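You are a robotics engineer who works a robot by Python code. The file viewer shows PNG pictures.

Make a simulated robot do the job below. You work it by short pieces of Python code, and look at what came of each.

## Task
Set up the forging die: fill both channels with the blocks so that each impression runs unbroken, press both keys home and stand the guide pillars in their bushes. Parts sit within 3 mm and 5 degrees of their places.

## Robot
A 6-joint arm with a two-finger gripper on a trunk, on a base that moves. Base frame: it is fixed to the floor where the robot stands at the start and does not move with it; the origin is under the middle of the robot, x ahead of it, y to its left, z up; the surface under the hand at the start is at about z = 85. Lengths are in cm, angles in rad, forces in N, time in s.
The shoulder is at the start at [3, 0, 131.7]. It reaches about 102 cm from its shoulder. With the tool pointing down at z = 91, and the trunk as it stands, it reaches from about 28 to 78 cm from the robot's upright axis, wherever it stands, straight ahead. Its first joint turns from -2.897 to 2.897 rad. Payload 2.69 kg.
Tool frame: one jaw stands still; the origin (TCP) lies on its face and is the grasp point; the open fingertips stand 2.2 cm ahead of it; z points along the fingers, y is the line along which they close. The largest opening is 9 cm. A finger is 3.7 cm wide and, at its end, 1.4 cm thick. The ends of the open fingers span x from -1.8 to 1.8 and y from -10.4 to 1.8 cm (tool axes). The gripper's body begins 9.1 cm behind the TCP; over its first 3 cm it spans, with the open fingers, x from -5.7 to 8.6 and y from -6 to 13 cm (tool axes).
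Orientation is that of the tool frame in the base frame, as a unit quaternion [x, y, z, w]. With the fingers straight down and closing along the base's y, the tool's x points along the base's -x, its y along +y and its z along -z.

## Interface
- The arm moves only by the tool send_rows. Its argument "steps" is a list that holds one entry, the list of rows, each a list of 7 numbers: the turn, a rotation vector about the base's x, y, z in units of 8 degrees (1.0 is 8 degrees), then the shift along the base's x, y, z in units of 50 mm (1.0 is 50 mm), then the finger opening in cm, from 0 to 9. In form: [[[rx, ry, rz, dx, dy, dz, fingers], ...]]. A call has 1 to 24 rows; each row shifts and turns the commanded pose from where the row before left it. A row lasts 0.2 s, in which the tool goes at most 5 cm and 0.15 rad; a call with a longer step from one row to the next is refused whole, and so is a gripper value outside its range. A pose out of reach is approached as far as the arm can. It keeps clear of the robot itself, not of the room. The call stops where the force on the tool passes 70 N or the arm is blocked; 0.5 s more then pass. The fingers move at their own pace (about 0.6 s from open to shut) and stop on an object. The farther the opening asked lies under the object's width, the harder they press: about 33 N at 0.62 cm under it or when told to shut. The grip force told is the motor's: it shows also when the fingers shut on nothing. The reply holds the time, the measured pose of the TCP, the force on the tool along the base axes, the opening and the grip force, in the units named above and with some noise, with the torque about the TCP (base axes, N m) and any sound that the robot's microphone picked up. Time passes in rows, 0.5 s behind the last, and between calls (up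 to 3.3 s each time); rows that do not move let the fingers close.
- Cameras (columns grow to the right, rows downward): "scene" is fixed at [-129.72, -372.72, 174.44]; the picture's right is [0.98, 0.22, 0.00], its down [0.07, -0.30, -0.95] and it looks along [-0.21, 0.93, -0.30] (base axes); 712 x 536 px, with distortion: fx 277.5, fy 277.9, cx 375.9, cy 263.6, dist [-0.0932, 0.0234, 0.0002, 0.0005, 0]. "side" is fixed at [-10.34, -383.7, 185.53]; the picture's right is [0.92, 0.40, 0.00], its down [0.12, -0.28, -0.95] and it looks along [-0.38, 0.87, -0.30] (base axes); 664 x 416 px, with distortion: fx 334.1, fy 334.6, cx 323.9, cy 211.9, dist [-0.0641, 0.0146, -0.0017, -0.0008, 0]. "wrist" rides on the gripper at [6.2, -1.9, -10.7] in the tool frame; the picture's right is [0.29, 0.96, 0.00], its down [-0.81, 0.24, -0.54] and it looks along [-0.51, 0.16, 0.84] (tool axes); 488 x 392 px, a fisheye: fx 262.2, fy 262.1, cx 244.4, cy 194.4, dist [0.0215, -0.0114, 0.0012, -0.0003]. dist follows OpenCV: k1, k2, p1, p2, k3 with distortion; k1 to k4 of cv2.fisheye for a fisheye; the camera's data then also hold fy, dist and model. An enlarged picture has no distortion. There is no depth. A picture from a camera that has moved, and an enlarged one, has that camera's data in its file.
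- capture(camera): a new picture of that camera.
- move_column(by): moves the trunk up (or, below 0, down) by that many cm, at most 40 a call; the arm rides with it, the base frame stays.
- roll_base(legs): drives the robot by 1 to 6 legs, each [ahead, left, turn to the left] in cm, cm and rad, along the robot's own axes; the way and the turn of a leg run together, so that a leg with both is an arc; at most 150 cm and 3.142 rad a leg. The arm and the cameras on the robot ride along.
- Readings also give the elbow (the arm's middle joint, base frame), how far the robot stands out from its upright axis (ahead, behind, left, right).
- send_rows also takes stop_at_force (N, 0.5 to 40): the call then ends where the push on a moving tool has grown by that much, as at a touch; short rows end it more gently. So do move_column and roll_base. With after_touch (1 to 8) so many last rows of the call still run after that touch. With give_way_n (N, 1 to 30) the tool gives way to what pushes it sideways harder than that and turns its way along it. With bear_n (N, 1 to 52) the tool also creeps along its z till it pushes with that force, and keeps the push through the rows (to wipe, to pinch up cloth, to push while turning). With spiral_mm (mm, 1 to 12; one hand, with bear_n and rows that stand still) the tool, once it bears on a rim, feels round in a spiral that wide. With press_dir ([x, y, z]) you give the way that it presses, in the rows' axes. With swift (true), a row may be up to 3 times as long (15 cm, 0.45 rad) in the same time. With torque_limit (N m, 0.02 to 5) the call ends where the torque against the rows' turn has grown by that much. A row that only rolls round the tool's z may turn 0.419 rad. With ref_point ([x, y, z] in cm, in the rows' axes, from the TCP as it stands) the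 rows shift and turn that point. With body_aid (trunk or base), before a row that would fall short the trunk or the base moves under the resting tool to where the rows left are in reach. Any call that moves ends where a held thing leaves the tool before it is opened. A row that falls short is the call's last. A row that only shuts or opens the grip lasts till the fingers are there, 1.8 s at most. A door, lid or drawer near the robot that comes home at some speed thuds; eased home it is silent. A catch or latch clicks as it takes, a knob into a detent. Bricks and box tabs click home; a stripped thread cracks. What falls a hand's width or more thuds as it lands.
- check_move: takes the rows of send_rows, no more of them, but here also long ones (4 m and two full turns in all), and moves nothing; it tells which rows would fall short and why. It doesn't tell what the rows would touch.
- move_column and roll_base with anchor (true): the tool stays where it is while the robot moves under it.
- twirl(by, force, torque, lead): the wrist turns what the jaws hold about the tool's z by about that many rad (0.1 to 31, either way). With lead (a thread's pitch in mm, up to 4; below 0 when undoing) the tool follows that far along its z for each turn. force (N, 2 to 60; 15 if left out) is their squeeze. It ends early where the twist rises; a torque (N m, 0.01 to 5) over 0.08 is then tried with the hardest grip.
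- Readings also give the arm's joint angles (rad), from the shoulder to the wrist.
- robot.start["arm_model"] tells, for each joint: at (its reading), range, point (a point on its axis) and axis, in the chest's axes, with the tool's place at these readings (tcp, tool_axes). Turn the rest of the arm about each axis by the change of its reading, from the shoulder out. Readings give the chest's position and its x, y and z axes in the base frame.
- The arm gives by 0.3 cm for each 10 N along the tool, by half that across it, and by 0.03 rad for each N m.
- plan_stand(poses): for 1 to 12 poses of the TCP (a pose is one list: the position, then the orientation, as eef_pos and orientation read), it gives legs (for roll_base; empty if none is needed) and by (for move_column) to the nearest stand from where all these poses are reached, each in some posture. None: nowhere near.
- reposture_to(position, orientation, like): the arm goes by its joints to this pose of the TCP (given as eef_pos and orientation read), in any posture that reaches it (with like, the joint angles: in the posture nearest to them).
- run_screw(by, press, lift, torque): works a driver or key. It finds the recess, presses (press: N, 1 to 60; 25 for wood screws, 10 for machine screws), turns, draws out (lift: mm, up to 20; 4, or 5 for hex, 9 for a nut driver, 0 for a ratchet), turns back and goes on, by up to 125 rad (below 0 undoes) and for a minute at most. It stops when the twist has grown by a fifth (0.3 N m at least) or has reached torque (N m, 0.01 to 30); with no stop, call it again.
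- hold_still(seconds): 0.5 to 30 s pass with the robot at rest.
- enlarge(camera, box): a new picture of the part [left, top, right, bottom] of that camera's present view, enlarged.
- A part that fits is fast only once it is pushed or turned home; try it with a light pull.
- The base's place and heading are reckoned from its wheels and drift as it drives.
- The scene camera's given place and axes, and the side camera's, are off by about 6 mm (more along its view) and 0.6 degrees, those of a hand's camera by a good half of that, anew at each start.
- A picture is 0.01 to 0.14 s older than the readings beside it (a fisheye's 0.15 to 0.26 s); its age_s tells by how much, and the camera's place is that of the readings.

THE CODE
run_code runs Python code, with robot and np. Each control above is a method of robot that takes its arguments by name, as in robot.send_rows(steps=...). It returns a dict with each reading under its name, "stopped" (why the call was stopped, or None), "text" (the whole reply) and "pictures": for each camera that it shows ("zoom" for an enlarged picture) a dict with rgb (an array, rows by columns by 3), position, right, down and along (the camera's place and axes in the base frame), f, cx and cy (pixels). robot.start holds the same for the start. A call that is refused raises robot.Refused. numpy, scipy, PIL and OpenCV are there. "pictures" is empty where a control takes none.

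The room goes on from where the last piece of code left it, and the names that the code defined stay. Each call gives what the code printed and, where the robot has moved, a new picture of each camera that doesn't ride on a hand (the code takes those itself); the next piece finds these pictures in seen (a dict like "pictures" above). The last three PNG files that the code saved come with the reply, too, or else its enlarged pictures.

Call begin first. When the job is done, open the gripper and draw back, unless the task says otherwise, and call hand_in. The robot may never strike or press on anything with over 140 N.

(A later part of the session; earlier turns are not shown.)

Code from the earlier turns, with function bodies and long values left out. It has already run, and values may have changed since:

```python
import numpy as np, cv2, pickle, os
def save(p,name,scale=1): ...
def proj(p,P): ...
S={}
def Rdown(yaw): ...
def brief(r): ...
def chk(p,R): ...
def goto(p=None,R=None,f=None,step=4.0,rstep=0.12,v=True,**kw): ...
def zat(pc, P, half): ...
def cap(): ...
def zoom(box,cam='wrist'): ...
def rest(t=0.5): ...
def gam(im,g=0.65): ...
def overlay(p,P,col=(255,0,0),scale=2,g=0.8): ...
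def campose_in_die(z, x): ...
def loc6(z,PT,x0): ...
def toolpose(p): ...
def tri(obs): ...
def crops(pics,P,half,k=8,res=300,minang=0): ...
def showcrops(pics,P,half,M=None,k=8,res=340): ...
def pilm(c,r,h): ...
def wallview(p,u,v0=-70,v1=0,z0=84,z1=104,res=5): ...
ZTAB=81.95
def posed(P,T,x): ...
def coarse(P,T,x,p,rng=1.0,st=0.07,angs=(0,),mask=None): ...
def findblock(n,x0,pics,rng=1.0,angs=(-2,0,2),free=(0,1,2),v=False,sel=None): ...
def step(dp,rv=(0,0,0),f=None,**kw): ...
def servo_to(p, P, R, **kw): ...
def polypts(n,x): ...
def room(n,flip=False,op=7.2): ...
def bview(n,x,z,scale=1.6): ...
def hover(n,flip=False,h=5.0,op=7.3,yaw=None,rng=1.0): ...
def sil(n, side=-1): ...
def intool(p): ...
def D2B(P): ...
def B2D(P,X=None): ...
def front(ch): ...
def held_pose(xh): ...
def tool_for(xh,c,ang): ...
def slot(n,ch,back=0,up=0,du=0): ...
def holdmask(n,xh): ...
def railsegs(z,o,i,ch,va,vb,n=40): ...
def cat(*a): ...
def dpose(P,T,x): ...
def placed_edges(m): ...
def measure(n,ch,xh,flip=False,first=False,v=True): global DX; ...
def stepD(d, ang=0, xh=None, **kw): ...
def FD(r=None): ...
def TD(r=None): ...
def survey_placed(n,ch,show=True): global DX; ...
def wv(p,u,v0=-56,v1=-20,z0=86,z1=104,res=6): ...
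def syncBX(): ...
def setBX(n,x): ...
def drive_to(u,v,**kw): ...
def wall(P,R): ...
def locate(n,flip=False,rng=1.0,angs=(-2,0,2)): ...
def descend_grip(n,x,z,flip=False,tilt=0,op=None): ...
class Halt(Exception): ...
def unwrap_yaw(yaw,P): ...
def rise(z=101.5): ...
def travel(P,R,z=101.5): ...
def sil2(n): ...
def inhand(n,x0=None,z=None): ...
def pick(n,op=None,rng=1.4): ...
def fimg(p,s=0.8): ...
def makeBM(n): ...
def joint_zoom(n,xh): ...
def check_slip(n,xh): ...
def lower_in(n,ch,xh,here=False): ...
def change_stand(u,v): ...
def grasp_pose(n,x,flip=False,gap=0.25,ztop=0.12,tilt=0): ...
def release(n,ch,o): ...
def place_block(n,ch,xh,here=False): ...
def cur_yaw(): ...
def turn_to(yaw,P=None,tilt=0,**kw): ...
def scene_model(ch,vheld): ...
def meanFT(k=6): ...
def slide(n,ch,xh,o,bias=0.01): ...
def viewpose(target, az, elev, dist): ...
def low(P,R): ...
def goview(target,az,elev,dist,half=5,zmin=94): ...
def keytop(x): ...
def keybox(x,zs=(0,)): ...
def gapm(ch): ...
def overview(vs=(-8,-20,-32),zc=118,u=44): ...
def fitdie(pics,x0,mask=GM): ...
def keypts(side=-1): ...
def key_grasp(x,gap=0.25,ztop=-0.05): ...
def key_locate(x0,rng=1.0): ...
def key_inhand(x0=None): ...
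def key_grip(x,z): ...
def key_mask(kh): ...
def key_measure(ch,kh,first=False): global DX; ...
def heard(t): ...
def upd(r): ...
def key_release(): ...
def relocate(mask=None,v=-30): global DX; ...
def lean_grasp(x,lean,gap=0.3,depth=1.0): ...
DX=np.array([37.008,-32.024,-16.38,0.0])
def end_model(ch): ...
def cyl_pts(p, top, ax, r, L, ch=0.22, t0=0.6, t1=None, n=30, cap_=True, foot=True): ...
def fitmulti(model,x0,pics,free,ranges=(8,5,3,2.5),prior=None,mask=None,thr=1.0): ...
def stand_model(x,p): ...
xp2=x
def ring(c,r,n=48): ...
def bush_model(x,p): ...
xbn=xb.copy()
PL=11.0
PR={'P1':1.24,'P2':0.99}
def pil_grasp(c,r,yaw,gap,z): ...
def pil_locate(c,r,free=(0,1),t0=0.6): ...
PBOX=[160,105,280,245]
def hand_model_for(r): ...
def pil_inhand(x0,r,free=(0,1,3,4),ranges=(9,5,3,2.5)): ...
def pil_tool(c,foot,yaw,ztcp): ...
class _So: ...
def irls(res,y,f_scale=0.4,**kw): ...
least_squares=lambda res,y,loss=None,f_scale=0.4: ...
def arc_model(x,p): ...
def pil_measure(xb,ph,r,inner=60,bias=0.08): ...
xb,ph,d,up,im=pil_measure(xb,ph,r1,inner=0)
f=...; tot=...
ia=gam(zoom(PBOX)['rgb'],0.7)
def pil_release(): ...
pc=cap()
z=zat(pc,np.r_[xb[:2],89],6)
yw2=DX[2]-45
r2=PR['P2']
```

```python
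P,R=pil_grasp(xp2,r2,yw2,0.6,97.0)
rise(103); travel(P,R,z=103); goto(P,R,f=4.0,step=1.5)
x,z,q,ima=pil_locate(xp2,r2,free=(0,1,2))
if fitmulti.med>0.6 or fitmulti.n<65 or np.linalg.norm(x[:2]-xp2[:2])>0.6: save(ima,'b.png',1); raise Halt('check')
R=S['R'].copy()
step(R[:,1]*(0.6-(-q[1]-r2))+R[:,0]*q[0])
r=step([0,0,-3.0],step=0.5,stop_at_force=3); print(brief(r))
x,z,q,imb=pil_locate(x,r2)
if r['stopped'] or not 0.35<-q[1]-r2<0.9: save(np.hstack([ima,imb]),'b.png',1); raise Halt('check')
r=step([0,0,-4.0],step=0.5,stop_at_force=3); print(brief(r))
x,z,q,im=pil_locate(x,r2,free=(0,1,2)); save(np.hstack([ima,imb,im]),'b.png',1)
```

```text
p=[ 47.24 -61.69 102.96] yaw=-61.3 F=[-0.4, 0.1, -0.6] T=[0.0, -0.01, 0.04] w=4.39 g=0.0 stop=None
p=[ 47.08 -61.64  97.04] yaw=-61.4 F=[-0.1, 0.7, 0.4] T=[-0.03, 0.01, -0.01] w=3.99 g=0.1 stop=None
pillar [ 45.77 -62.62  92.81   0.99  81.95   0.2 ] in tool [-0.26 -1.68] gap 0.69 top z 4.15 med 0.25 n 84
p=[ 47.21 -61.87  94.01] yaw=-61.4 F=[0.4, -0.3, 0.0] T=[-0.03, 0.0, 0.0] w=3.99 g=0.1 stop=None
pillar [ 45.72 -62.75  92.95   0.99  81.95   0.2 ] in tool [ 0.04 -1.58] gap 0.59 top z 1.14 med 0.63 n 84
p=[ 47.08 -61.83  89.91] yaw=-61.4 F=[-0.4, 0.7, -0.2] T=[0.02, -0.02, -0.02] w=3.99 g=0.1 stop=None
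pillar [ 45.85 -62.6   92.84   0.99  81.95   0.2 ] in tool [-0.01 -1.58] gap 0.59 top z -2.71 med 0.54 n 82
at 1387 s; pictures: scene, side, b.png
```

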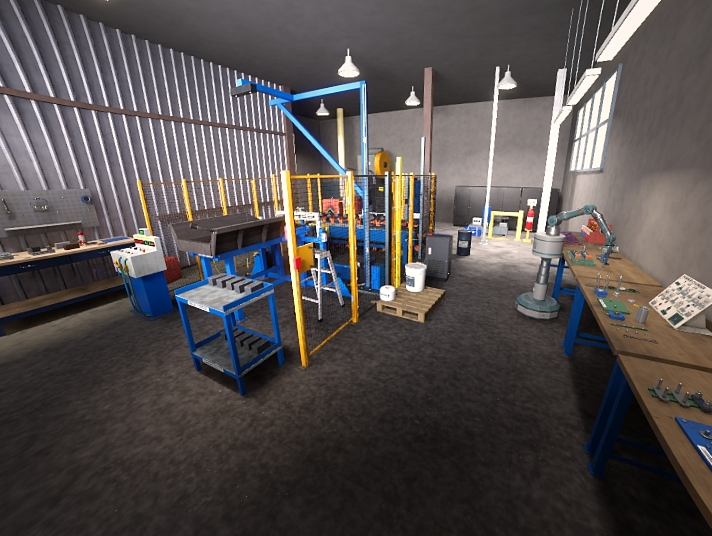

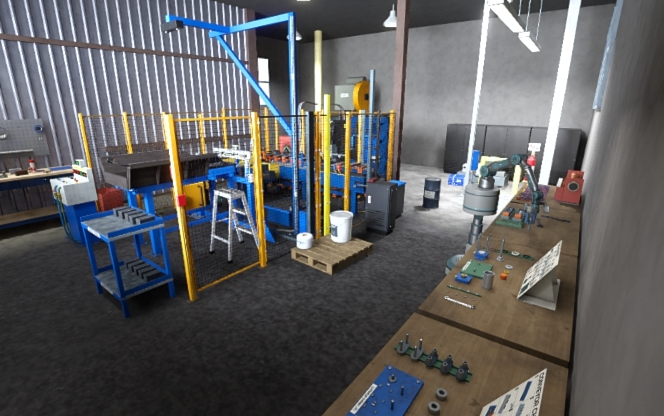

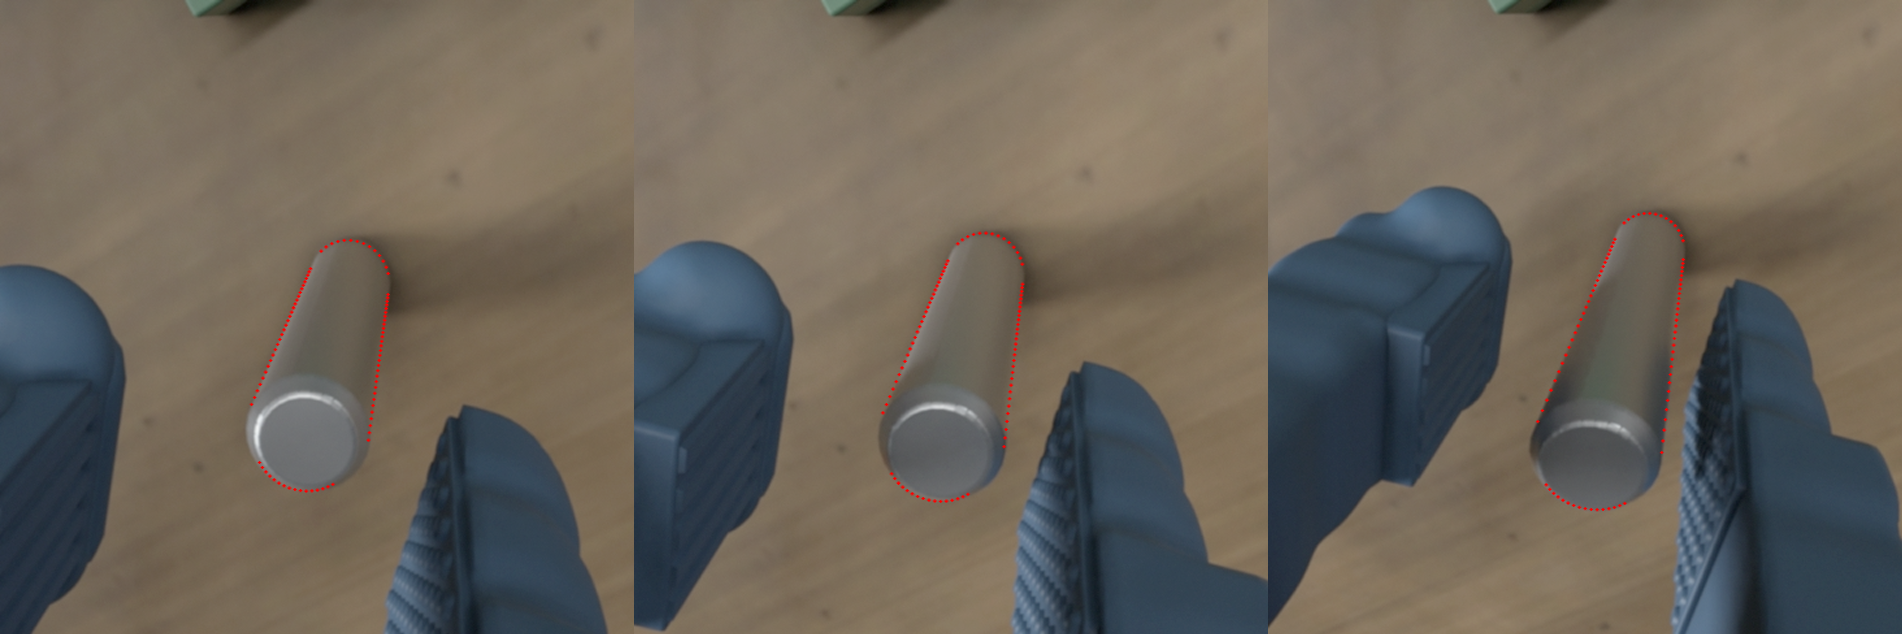

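```python
R=S['R'].copy()
step(R[:,1]*(0.13-(-q[1]-r2))+R[:,0]*q[0]+np.array([0,0,-0.15]),step=0.15)
step([0,0,0],f=3.2,nmin=2); r=step([0,0,0],f=2.75,nmin=2); print(brief(r))
x,z,q,ima=pil_locate(x,r2)
g=-q[1]-r2
if g>0.06: step(-R[:,1]*min(g-0.03,0.15))
rest(); zt=ZTAB+PL-S['p'][2]; print('top above tcp',zt)
ph0,ima=pil_inhand([-q[0],-1.03,zt,-q[0],-1.03,r2],r2)
ph0b,ima=pil_inhand(ph0,r2,free=(0,1,2,3,4,5))
r=step([0,0,0],f=2.35,nmin=2); print(brief(r))
r=step([0,0,0],f=0.8,nmin=4); print(brief(r)); rest(); print(FD())
ph,im=pil_inhand(ph0,r2); save(np.hstack([ima,im]),'b.png',1)
```

```text
p=[ 46.75 -62.09  89.8 ] yaw=-61.4 F=[-0.1, 0.6, 0.0] T=[-0.01, -0.01, 0.0] w=2.80 g=0.0 stop=None
pillar [ 45.72 -62.44  92.95   0.99  81.95   0.2 ] in tool [ 0.21 -1.12] gap 0.13 top z -3.14 med 0.48 n 67
top above tcp 3.049999999999997
in hand top [-0.13 -1.02  3.05] foot [-0.07 -0.97] r 0.99 tilt [0.3  0.23] med 0.52 n 92
in hand top [ 0.16 -1.    2.71] foot [ 0.06 -0.96] r 1.02 tilt [-0.55  0.2 ] med 0.25 n 89
p=[ 46.6  -62.1   89.94] yaw=-61.5 F=[0.0, 0.2, -0.2] T=[0.03, 0.01, 0.05] w=2.41 g=0.0 stop=None
p=[ 46.59 -62.03  89.87] yaw=-61.5 F=[-0.9, -0.9, 0.1] T=[-0.02, 0.03, 0.01] w=1.87 g=32.4 stop=None
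[-0.5 -0.6  0.2]
in hand top [-0.01 -0.93  3.05] foot [ 0.02 -0.92] r 0.99 tilt [0.19 0.08] med 0.33 n 99
at 1393 s; pictures: scene, side, b.png
```

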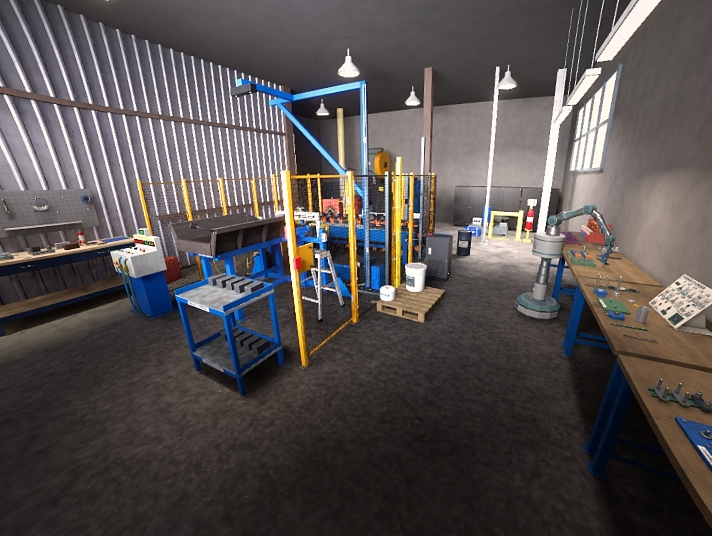

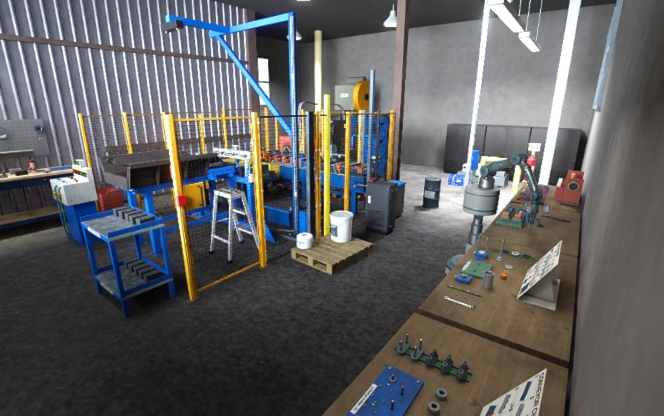

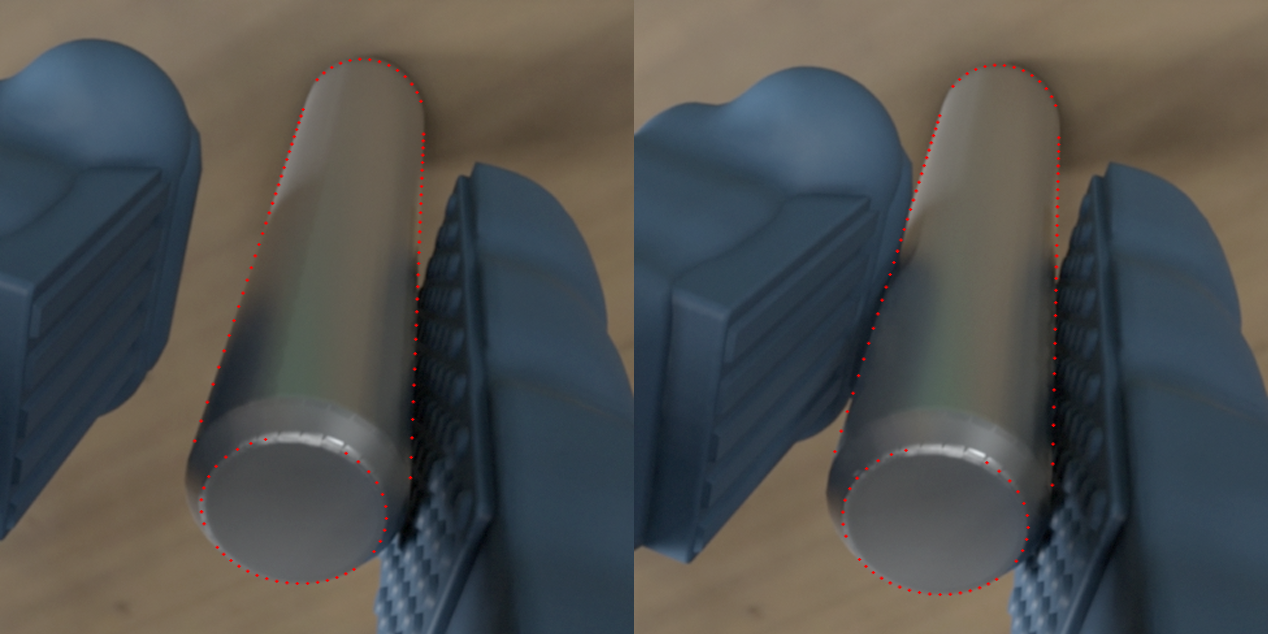

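```python
r=step([0,0,1.0],step=0.3); rest(); print(brief(r),FD())
ph,ima=pil_inhand(ph,r2)
if abs(FD()[2]+2.7)>1.2: save(ima,'b.png',1); raise Halt('weight')
r=step([0,0,5.0],step=1.2); rise(101)
P,R=pil_tool(xbn,[ph[3]-0.05,ph[4]],yw2,85.55+8+3.0)
r=goto([P[0],P[1],101],R,step=2.5); goto(P,R,step=1.2,stop_at_force=5); rest()
xb,ph,d,up,im=pil_measure(xbn,ph,r2,inner=50,bias=0.05); save(im,'b.png',1)
```

```text
p=[ 46.65 -62.05  90.82] yaw=-61.3 F=[-0.3, -0.2, -2.3] T=[-0.02, -0.03, -0.01] w=1.87 g=33.0 stop=None [ 0.   0.1 -2.4]
in hand top [-0.01 -0.93  3.05] foot [-0.   -0.92] r 0.99 tilt [0.06 0.08] med 0.29 n 90
p=[ 24.43 -52.02 100.93] yaw=-61.3 F=[-0.5, -0.5, -2.3] T=[0.02, -0.02, 0.04] w=1.87 g=33.0 stop=None
p=[ 24.3  -52.1   96.38] yaw=-61.3 F=[-0.6, -1.3, -2.7] T=[0.02, -0.04, -0.03] w=1.87 g=32.9 stop=None
in hand top [-0.01 -0.94  3.05] foot [-0.01 -0.91] r 0.99 tilt [0.   0.12] med 0.37 n 89
bush [ 23.66 -52.54] offset in tool [-0.03  0.07] up 3.21 tool tilt [ 0.03 -0.13] med 0.75 n 55 F [ 0.  -0.2 -2.7]
at 1403 s; pictures: scene, side, b.png
```

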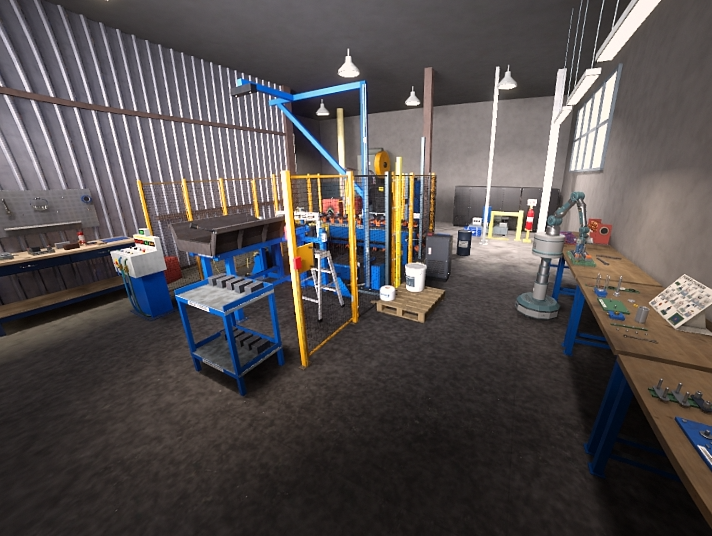

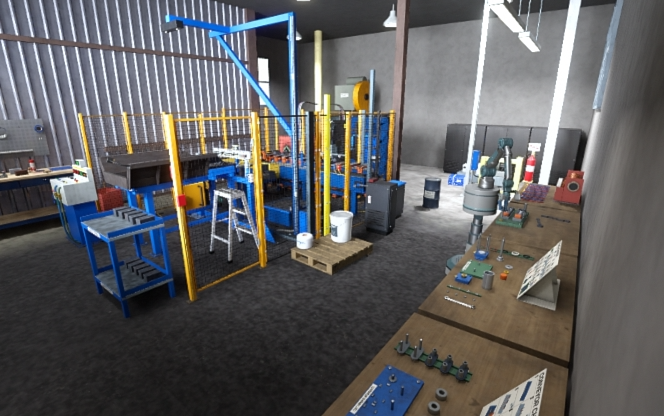

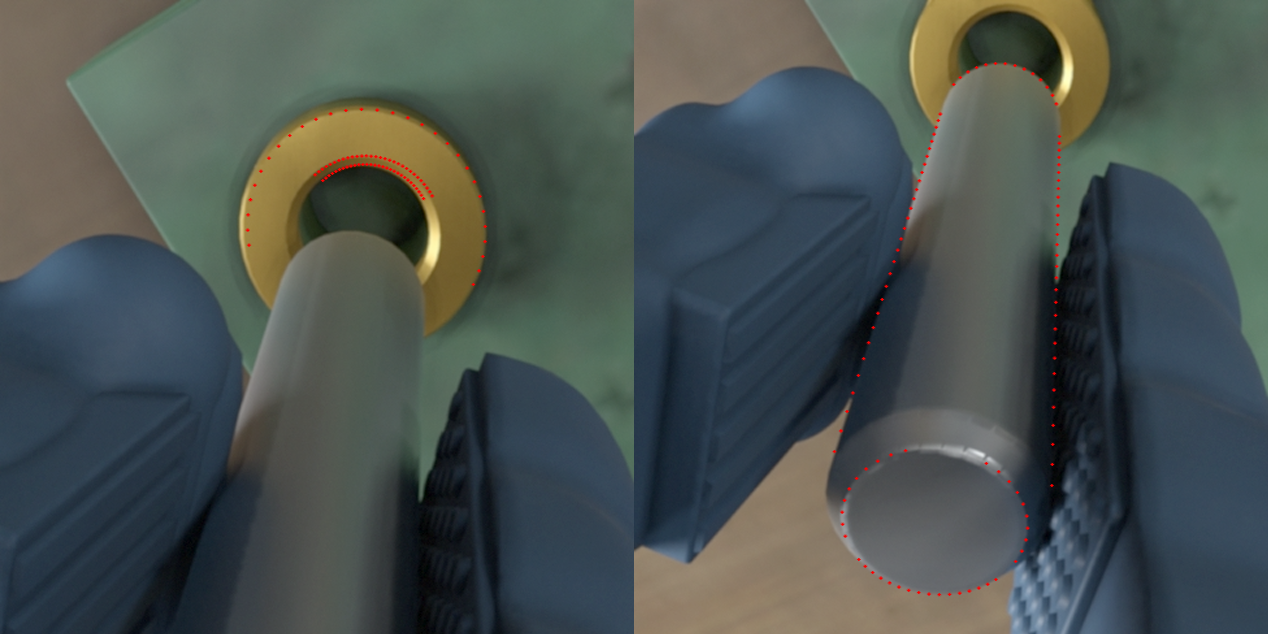

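```python
def pil_measure(xb,ph,r,inner=60,bias=0.08):
    rest(); pc=cap(); zz=zoom([170,80,280,190]); arc_model.h=0; tp,tR=toolpose(pc)
    x=fitmulti(arc_model,xb,[zz],[0,1],ranges=(16,9)); x=fitmulti(arc_model,x,[zz],[0,1,3],ranges=(9,5,3))
    if inner: arc_model.h=inner; x=fitmulti(arc_model,x,[zz],[0,1,3],ranges=(2.5,2))
    med,n=fitmulti.med,fitmulti.n
    ph,im2=pil_inhand(ph,r,ranges=(5,3,2.5))
    ft=tp+tR@np.array([-(ph[3]-bias),ph[4],PL-ph[2]])
    d=np.r_[x[:2]-ft[:2],0]; up=ft[2]-x[2]
    print('bush',np.round(x[:4],2),'offset in tool',np.round((tR.T@d)[:2],2),'up %.2f'%up,'tool tilt',np.round(np.degrees(tR[:2,2]),2),'med %.2f n %d'%(med,n),'F',FD())
    return x,ph,d,up,np.hstack([overlay(zz,arc_model(x,zz)[0],scale=1.3,g=0.7),im2])
xb,ph,d,up,ima=pil_measure(xb,ph,r2,inner=50,bias=0.05)
r=step(d*0.8+[0,0,-2.0],step=0.5,stop_at_force=4); print(brief(r))
xb,ph,d,up,im=pil_measure(xb,ph,r2,inner=50,bias=0.05); save(np.vstack([ima,im]),'b.png',1)
```

```text
in hand top [-0.01 -0.94  3.05] foot [-0.01 -0.91] r 0.99 tilt [-0.01  0.13] med 0.31 n 93
bush [ 23.63 -52.6   85.55   1.92] offset in tool [-0.07  0.01] up 3.21 tool tilt [ 0.03 -0.13] med 0.02 n 85 F [-0.2  0.1 -2.3]
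p=[ 24.38 -52.12  94.55] yaw=-61.3 F=[0.3, 0.5, -1.9] T=[0.01, 0.0, 0.0] w=1.87 g=32.9 stop=None
in hand top [-0.01 -0.94  3.05] foot [-0.02 -0.91] r 0.99 tilt [-0.05  0.17] med 0.32 n 94
bush [ 23.56 -52.48  85.55   1.91] offset in tool [ 0.09 -0.02] up 1.10 tool tilt [-0.04 -0.1 ] med 0.05 n 85 F [ 0.2 -0.1 -2.6]
at 1405 s; pictures: scene, side, b.png
```

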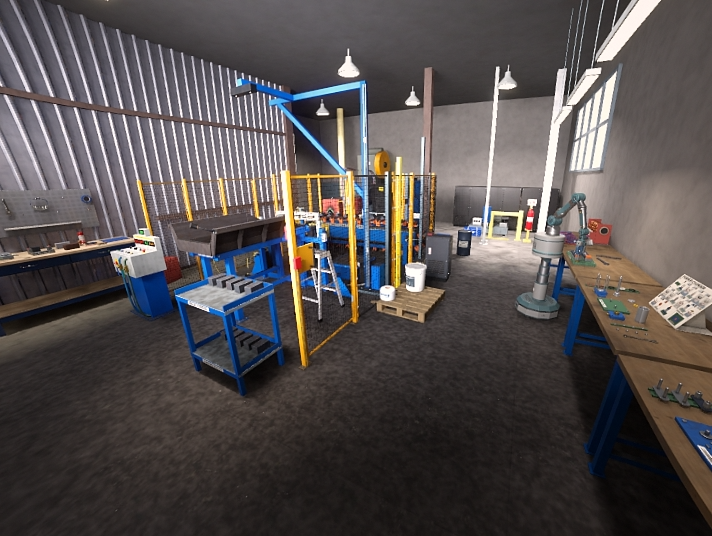

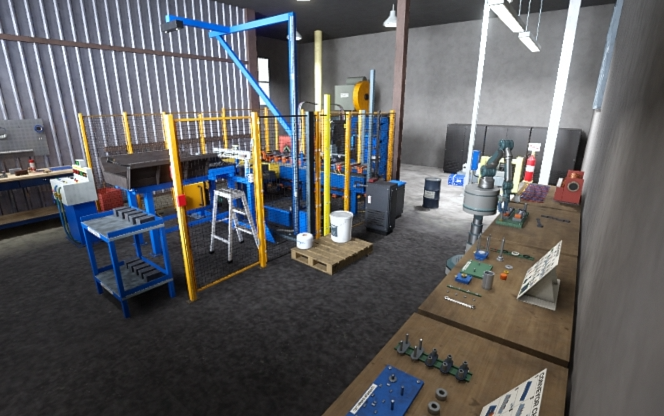

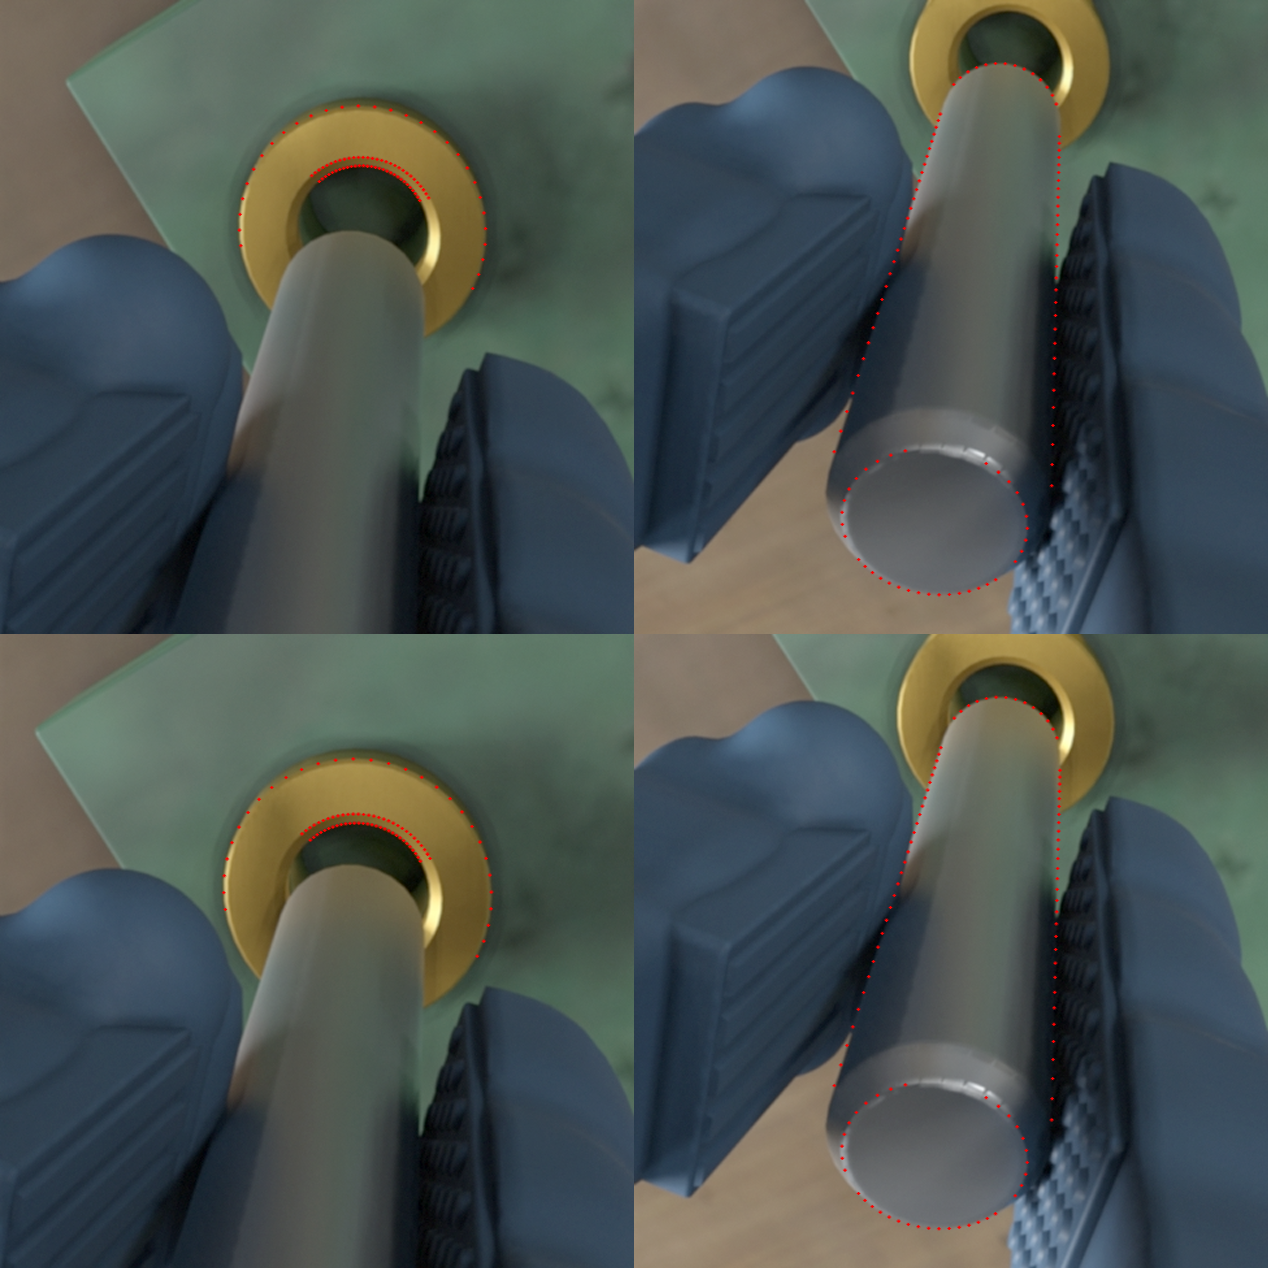

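```python
step(d); r=step([0,0,-up+0.25],step=0.2,stop_at_force=3); print(brief(r))
xb,ph,d,up,ima=pil_measure(xb,ph,r2,inner=40,bias=0.05)
if np.linalg.norm(d)>0.15: save(ima,'b.png',1); raise Halt('offset')
step(d*0.6)
for i in range(4):
    r=step([0,0,-0.4],step=0.1,stop_at_force=4); rest(); print(brief(r)[:150],FD(),TD())
    if r['stopped'] or FD()[2]>-0.5: break
save(np.vstack([ima,np.hstack([cv2.resize(gam(zoom(b)['rgb'],0.7),(634,634)) for b in ([170,80,280,190],PBOX)])]),'b.png',1)
```

```text
p=[ 24.39 -52.14  93.64] yaw=-61.3 F=[-0.1, 0.6, -3.1] T=[-0.05, -0.05, -0.03] w=1.87 g=32.7 stop=None
in hand top [-0.01 -0.94  3.05] foot [-0.01 -0.91] r 0.99 tilt [-0.04  0.18] med 0.33 n 96
bush [ 23.53 -52.48  85.55   1.91] offset in tool [-0.01 -0.05] up 0.16 tool tilt [-0.03 -0.09] med 0.01 n 87 F [ 0.1  0.1 -2.5]
p=[ 24.33 -52.03  93.42] yaw=-61.3 F=[0.0, 1.8, -2.1] T=[0.06, 0.03, -0.02] w=1.87 g=32.7 stop=stopped in row 4: the force on the tool changed by as m [-0.8  0.9 -1.1] [ 0.13  0.07 -0.03]
at 1410 s; pictures: scene, side, b.png
```

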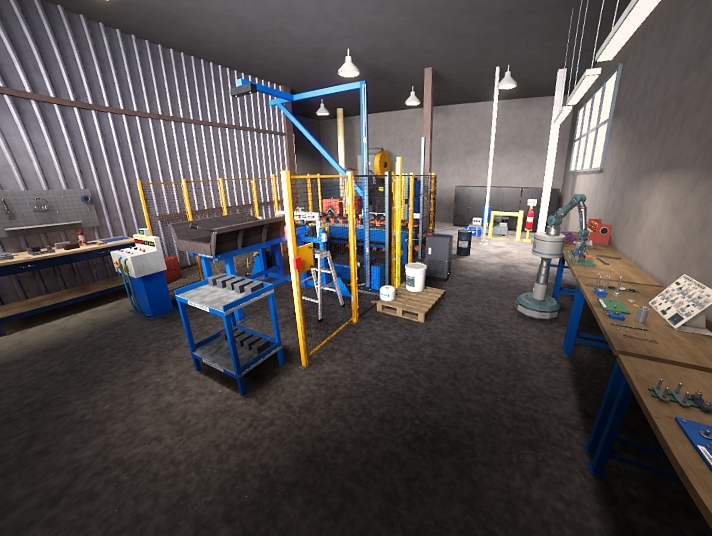

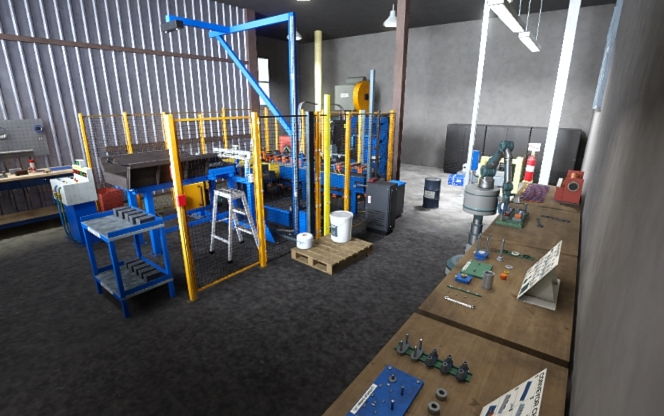

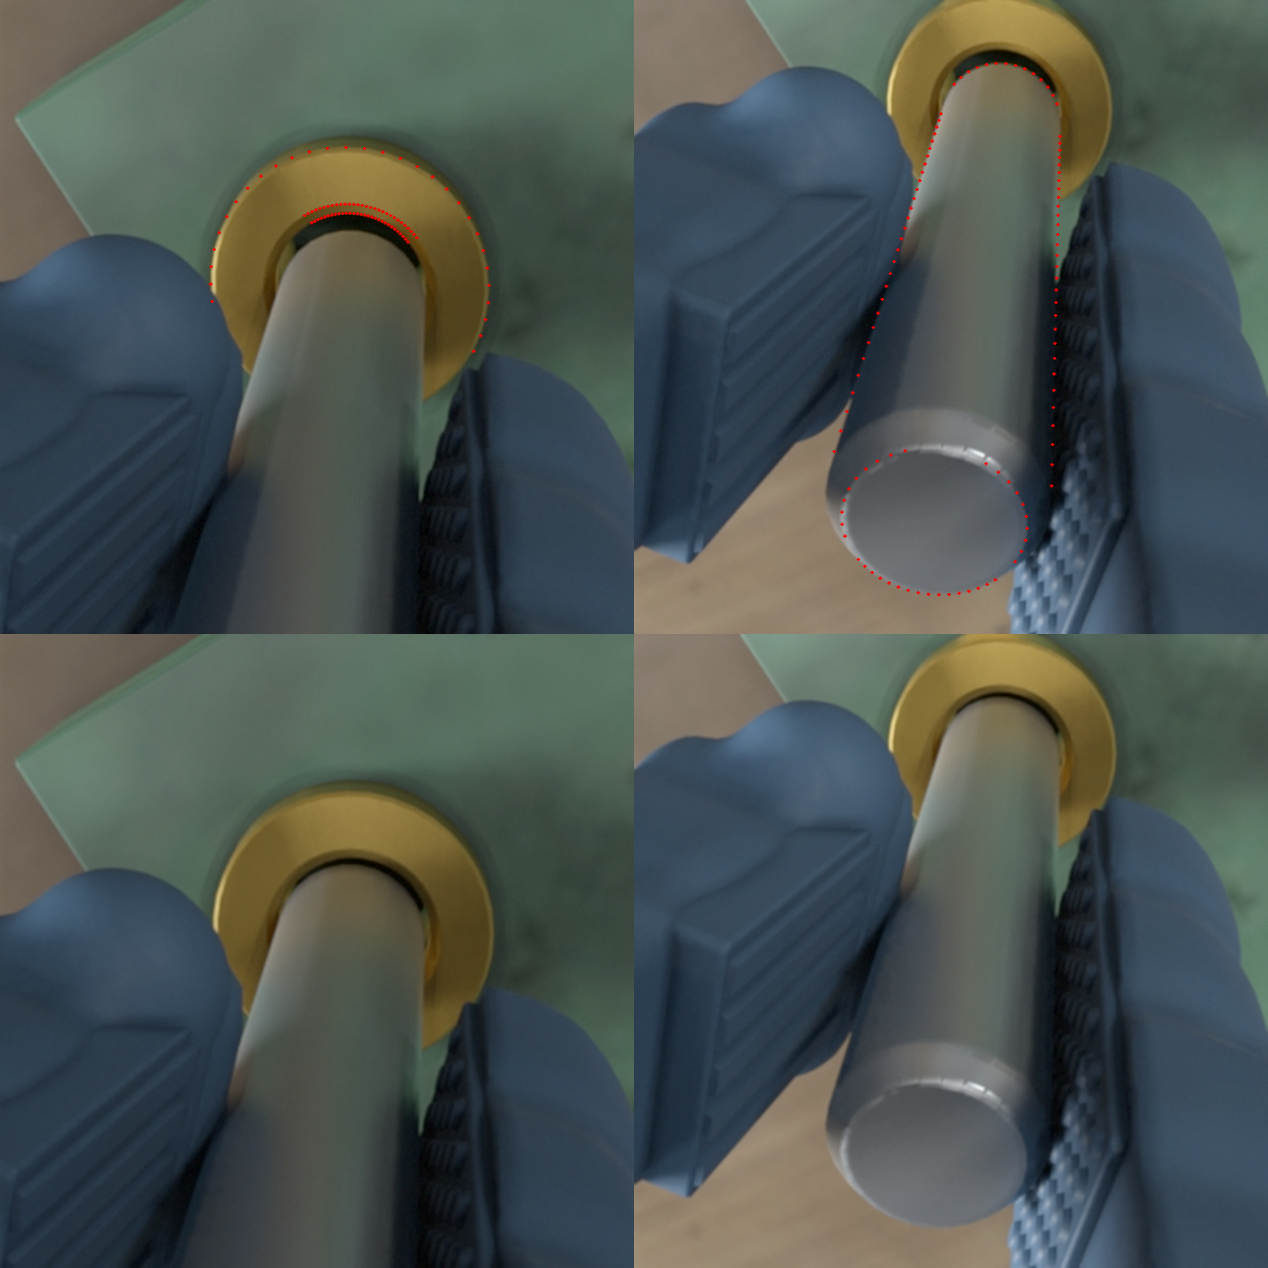

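```python
step(S['R'][:,0]*0.07+S['R'][:,1]*0.02); rest(); print(FD(),TD())
for i in range(9):
    r=step([0,0,-0.35],step=0.1,stop_at_force=5); rest(); f=FD(); print(brief(r)[:120],f,TD())
    if r['stopped'] or f[2]>-0.8: break
print('foot z',S['r']['eef_pos'][2]-7.95)
save(np.hstack([gam(zoom([170,80,280,190])['rgb'],0.7),gam(zoom(PBOX)['rgb'],0.7)]),'b.png',1.3)
```

```text
[-0.7  1.4 -1.4] [ 0.11  0.12 -0.02]
p=[ 24.28 -52.03  93.03] yaw=-61.3 F=[-0.4, 0.2, -2.7] T=[0.02, -0.02, -0.01] w=1.87 g=32.6 stop=None [-0.   0.2 -2.9] [-0.01 -0.   -0.01]
p=[ 24.31 -52.09  92.62] yaw=-61.4 F=[-0.2, 0.4, -2.0] T=[0.0, -0.02, 0.0] w=1.87 g=32.9 stop=None [-0.2  0.1 -2.4] [ 0.03 -0.01  0.  ]
p=[ 24.38 -52.06  92.29] yaw=-61.3 F=[-0.3, -0.2, -2.5] T=[0.04, 0.01, -0.04] w=1.87 g=33.0 stop=None [-0.2  0.5 -2.8] [-0.    0.01  0.01]
p=[ 24.43 -52.01  92.02] yaw=-61.3 F=[-0.2, 1.1, -2.1] T=[0.01, -0.01, 0.02] w=1.87 g=32.8 stop=None [-0.3  0.1 -2.3] [-0.    0.07 -0.01]
p=[ 24.32 -52.06  91.58] yaw=-61.3 F=[0.9, 1.3, -2.8] T=[0.0, -0.03, 0.03] w=1.87 g=33.0 stop=None [-0.3  0.  -2.6] [ 0.02  0.03 -0.05]
p=[ 24.27 -51.99  91.18] yaw=-61.2 F=[-0.2, -0.7, -1.7] T=[0.03, -0.05, 0.02] w=1.87 g=32.8 stop=None [-1.4 -0.1 -2.5] [0.01 0.11 0.  ]
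p=[ 24.43 -51.95  90.84] yaw=-61.3 F=[-0.2, 0.5, -2.9] T=[0.07, 0.0, 0.03] w=1.87 g=32.7 stop=None [ 0.2  0.4 -2.8] [ 0.03 -0.    0.03]
p=[ 24.26 -52.03  90.62] yaw=-61.3 F=[0.3, 0.4, -1.7] T=[0.01, -0.06, -0.03] w=1.87 g=32.8 stop=stopped in row 4: the fo [ 0.3  0.6 -2.3] [ 0.04  0.03 -0.02]
foot z 82.67
at 1424 s; pictures: scene, side, b.png
```

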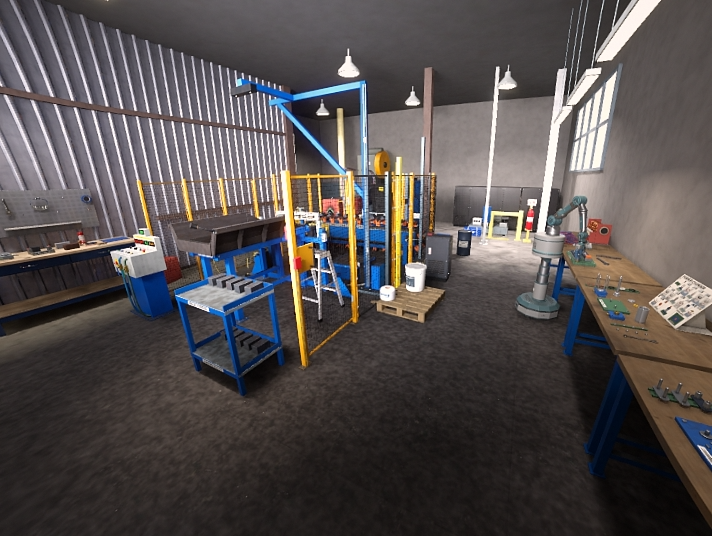

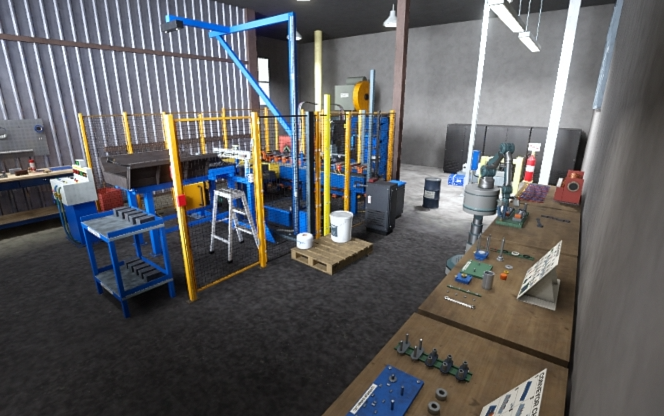

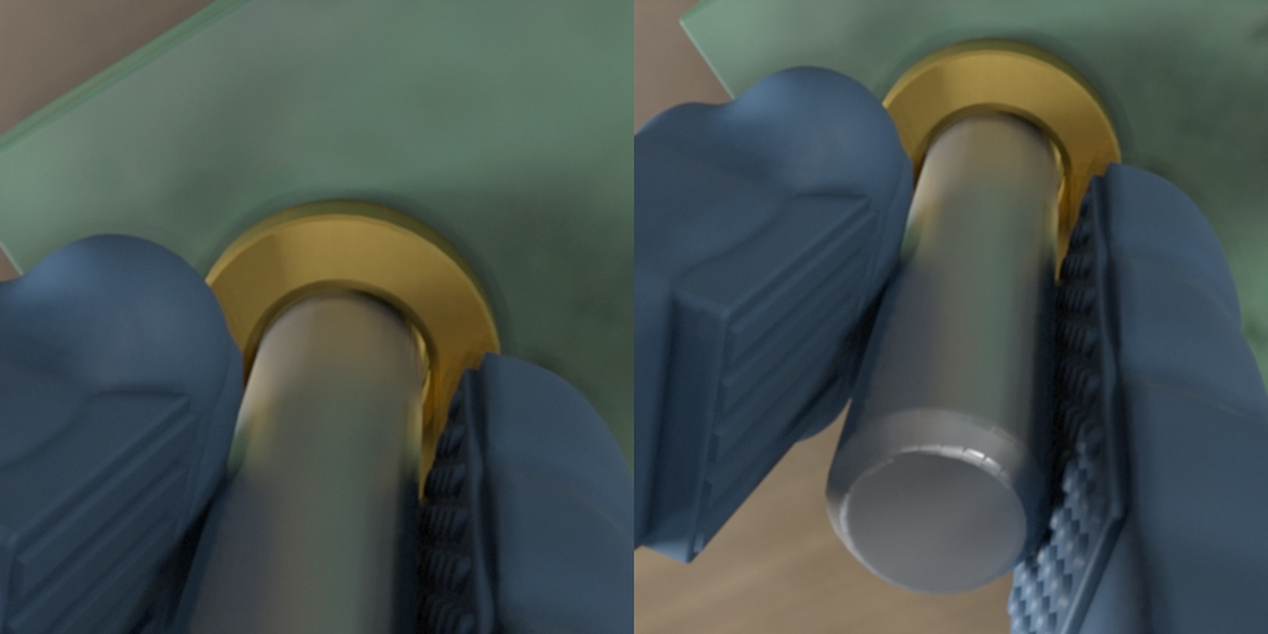

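```python
tot=0
for i in range(6):
    step([0,0,-0.13]); tot+=0.13; rest(); f=FD(); print('push',round(tot,2),f,TD(),round(S['r']['eef_pos'][2],2))
    if f[2]>10: break
if f[2]<10: raise Halt('not down')
step([0,0,(f[2]-1)/32]); rest(); print(FD(),round(S['r']['eef_pos'][2],2))
pil_release()
pc=cap(); z=zat(pc,np.r_[xb[:2],89],6); save(gam(z['rgb'],0.8),'b.png',1.3); save(gam(pc['rgb'],0.8),'a.png',1.5)
```

```text
push 0.13 [0.1 1.4 0.4] [ 0.07 -0.03  0.  ] 90.62
push 0.26 [0.9 1.3 3.8] [ 0.02 -0.01  0.  ] 90.62
push 0.39 [-2.   1.   9.7] [-0.04  0.08 -0.05] 90.61
push 0.52 [-0.8  1.8 12.3] [ 0.05  0.03 -0.03] 90.61
[-0.   1.8  3.8] 90.62
p=[ 24.83 -51.77  96.89] yaw=-61.4 F=[0.2, -0.4, -0.3] T=[-0.02, -0.01, 0.0] w=4.41 g=0.1 stop=None
at 1436 s; pictures: scene, side, b.png, a.png
```

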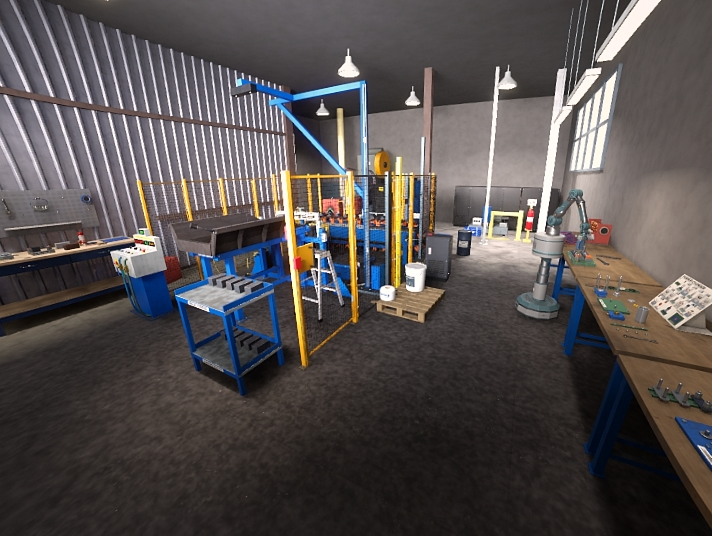

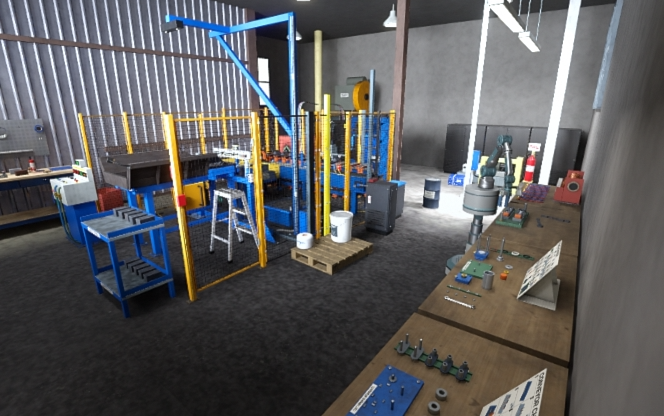

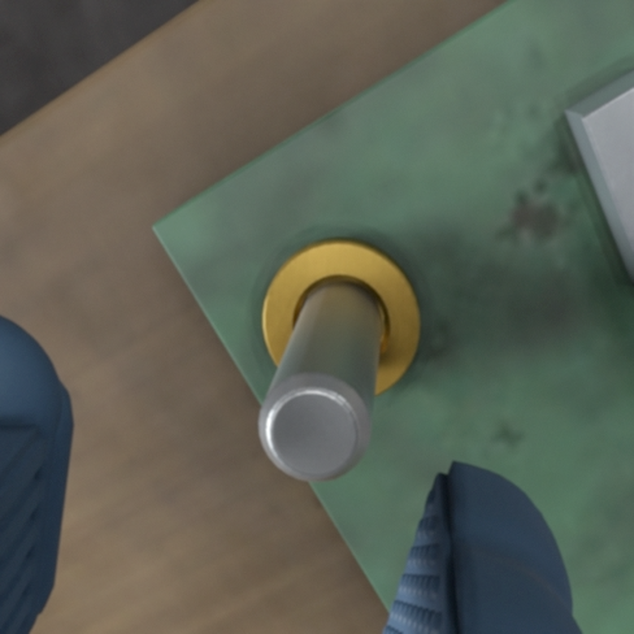

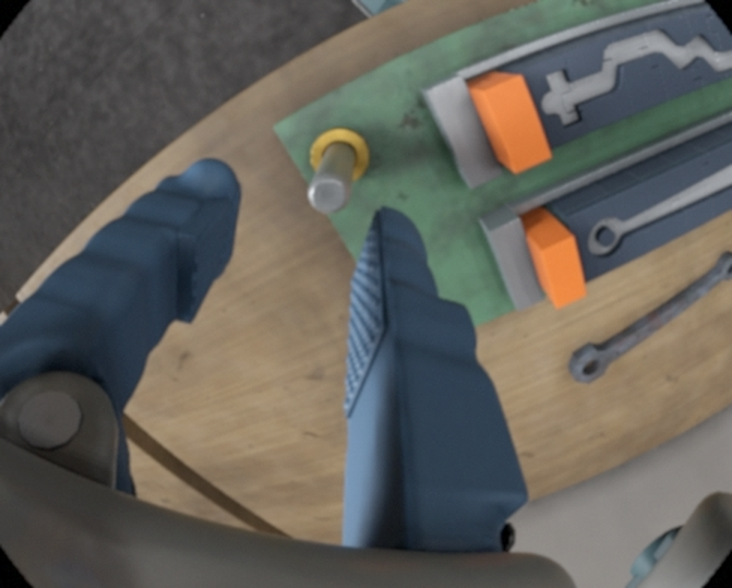

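```python
rise(107); step([0,0,0],f=8.5,nmin=3)
ov=overview(vs=(-32,-20,-8),zc=119,u=48)
def orthoD(p,u0,u1,v0,v1,z,res=30):
    us=np.arange(u1,u0,-1/res); vs=np.arange(v1,v0,-1/res); U,V=np.meshgrid(us,vs,indexing='ij')
    o=D2B([0,0,z]); eu=D2B([1,0,z])-o; ev=D2B([0,1,z])-o
    Pw=o+U.reshape(-1,1)*eu+V.reshape(-1,1)*ev; uv=proj(p,Pw).astype(np.float32)
    return cv2.remap(p['rgb'],uv[:,0].reshape(U.shape),uv[:,1].reshape(U.shape),cv2.INTER_CUBIC)
save(np.hstack([gam(o_[0]['rgb'],0.8) for o_ in ov]),'a.png',1.3)
save(np.vstack([np.hstack([gam(z['rgb'],0.7) for z in o_[1][:4]]) for o_ in ov]),'b.png',1)
```

```text
p=[ 37.39 -49.72 107.49] yaw=-106.7 F=[0.4, -0.4, 0.5] T=[0.01, 0.0, -0.02] w=8.51 g=0.1 stop=None
at 1445 s; pictures: scene, side, a.png, b.png
```

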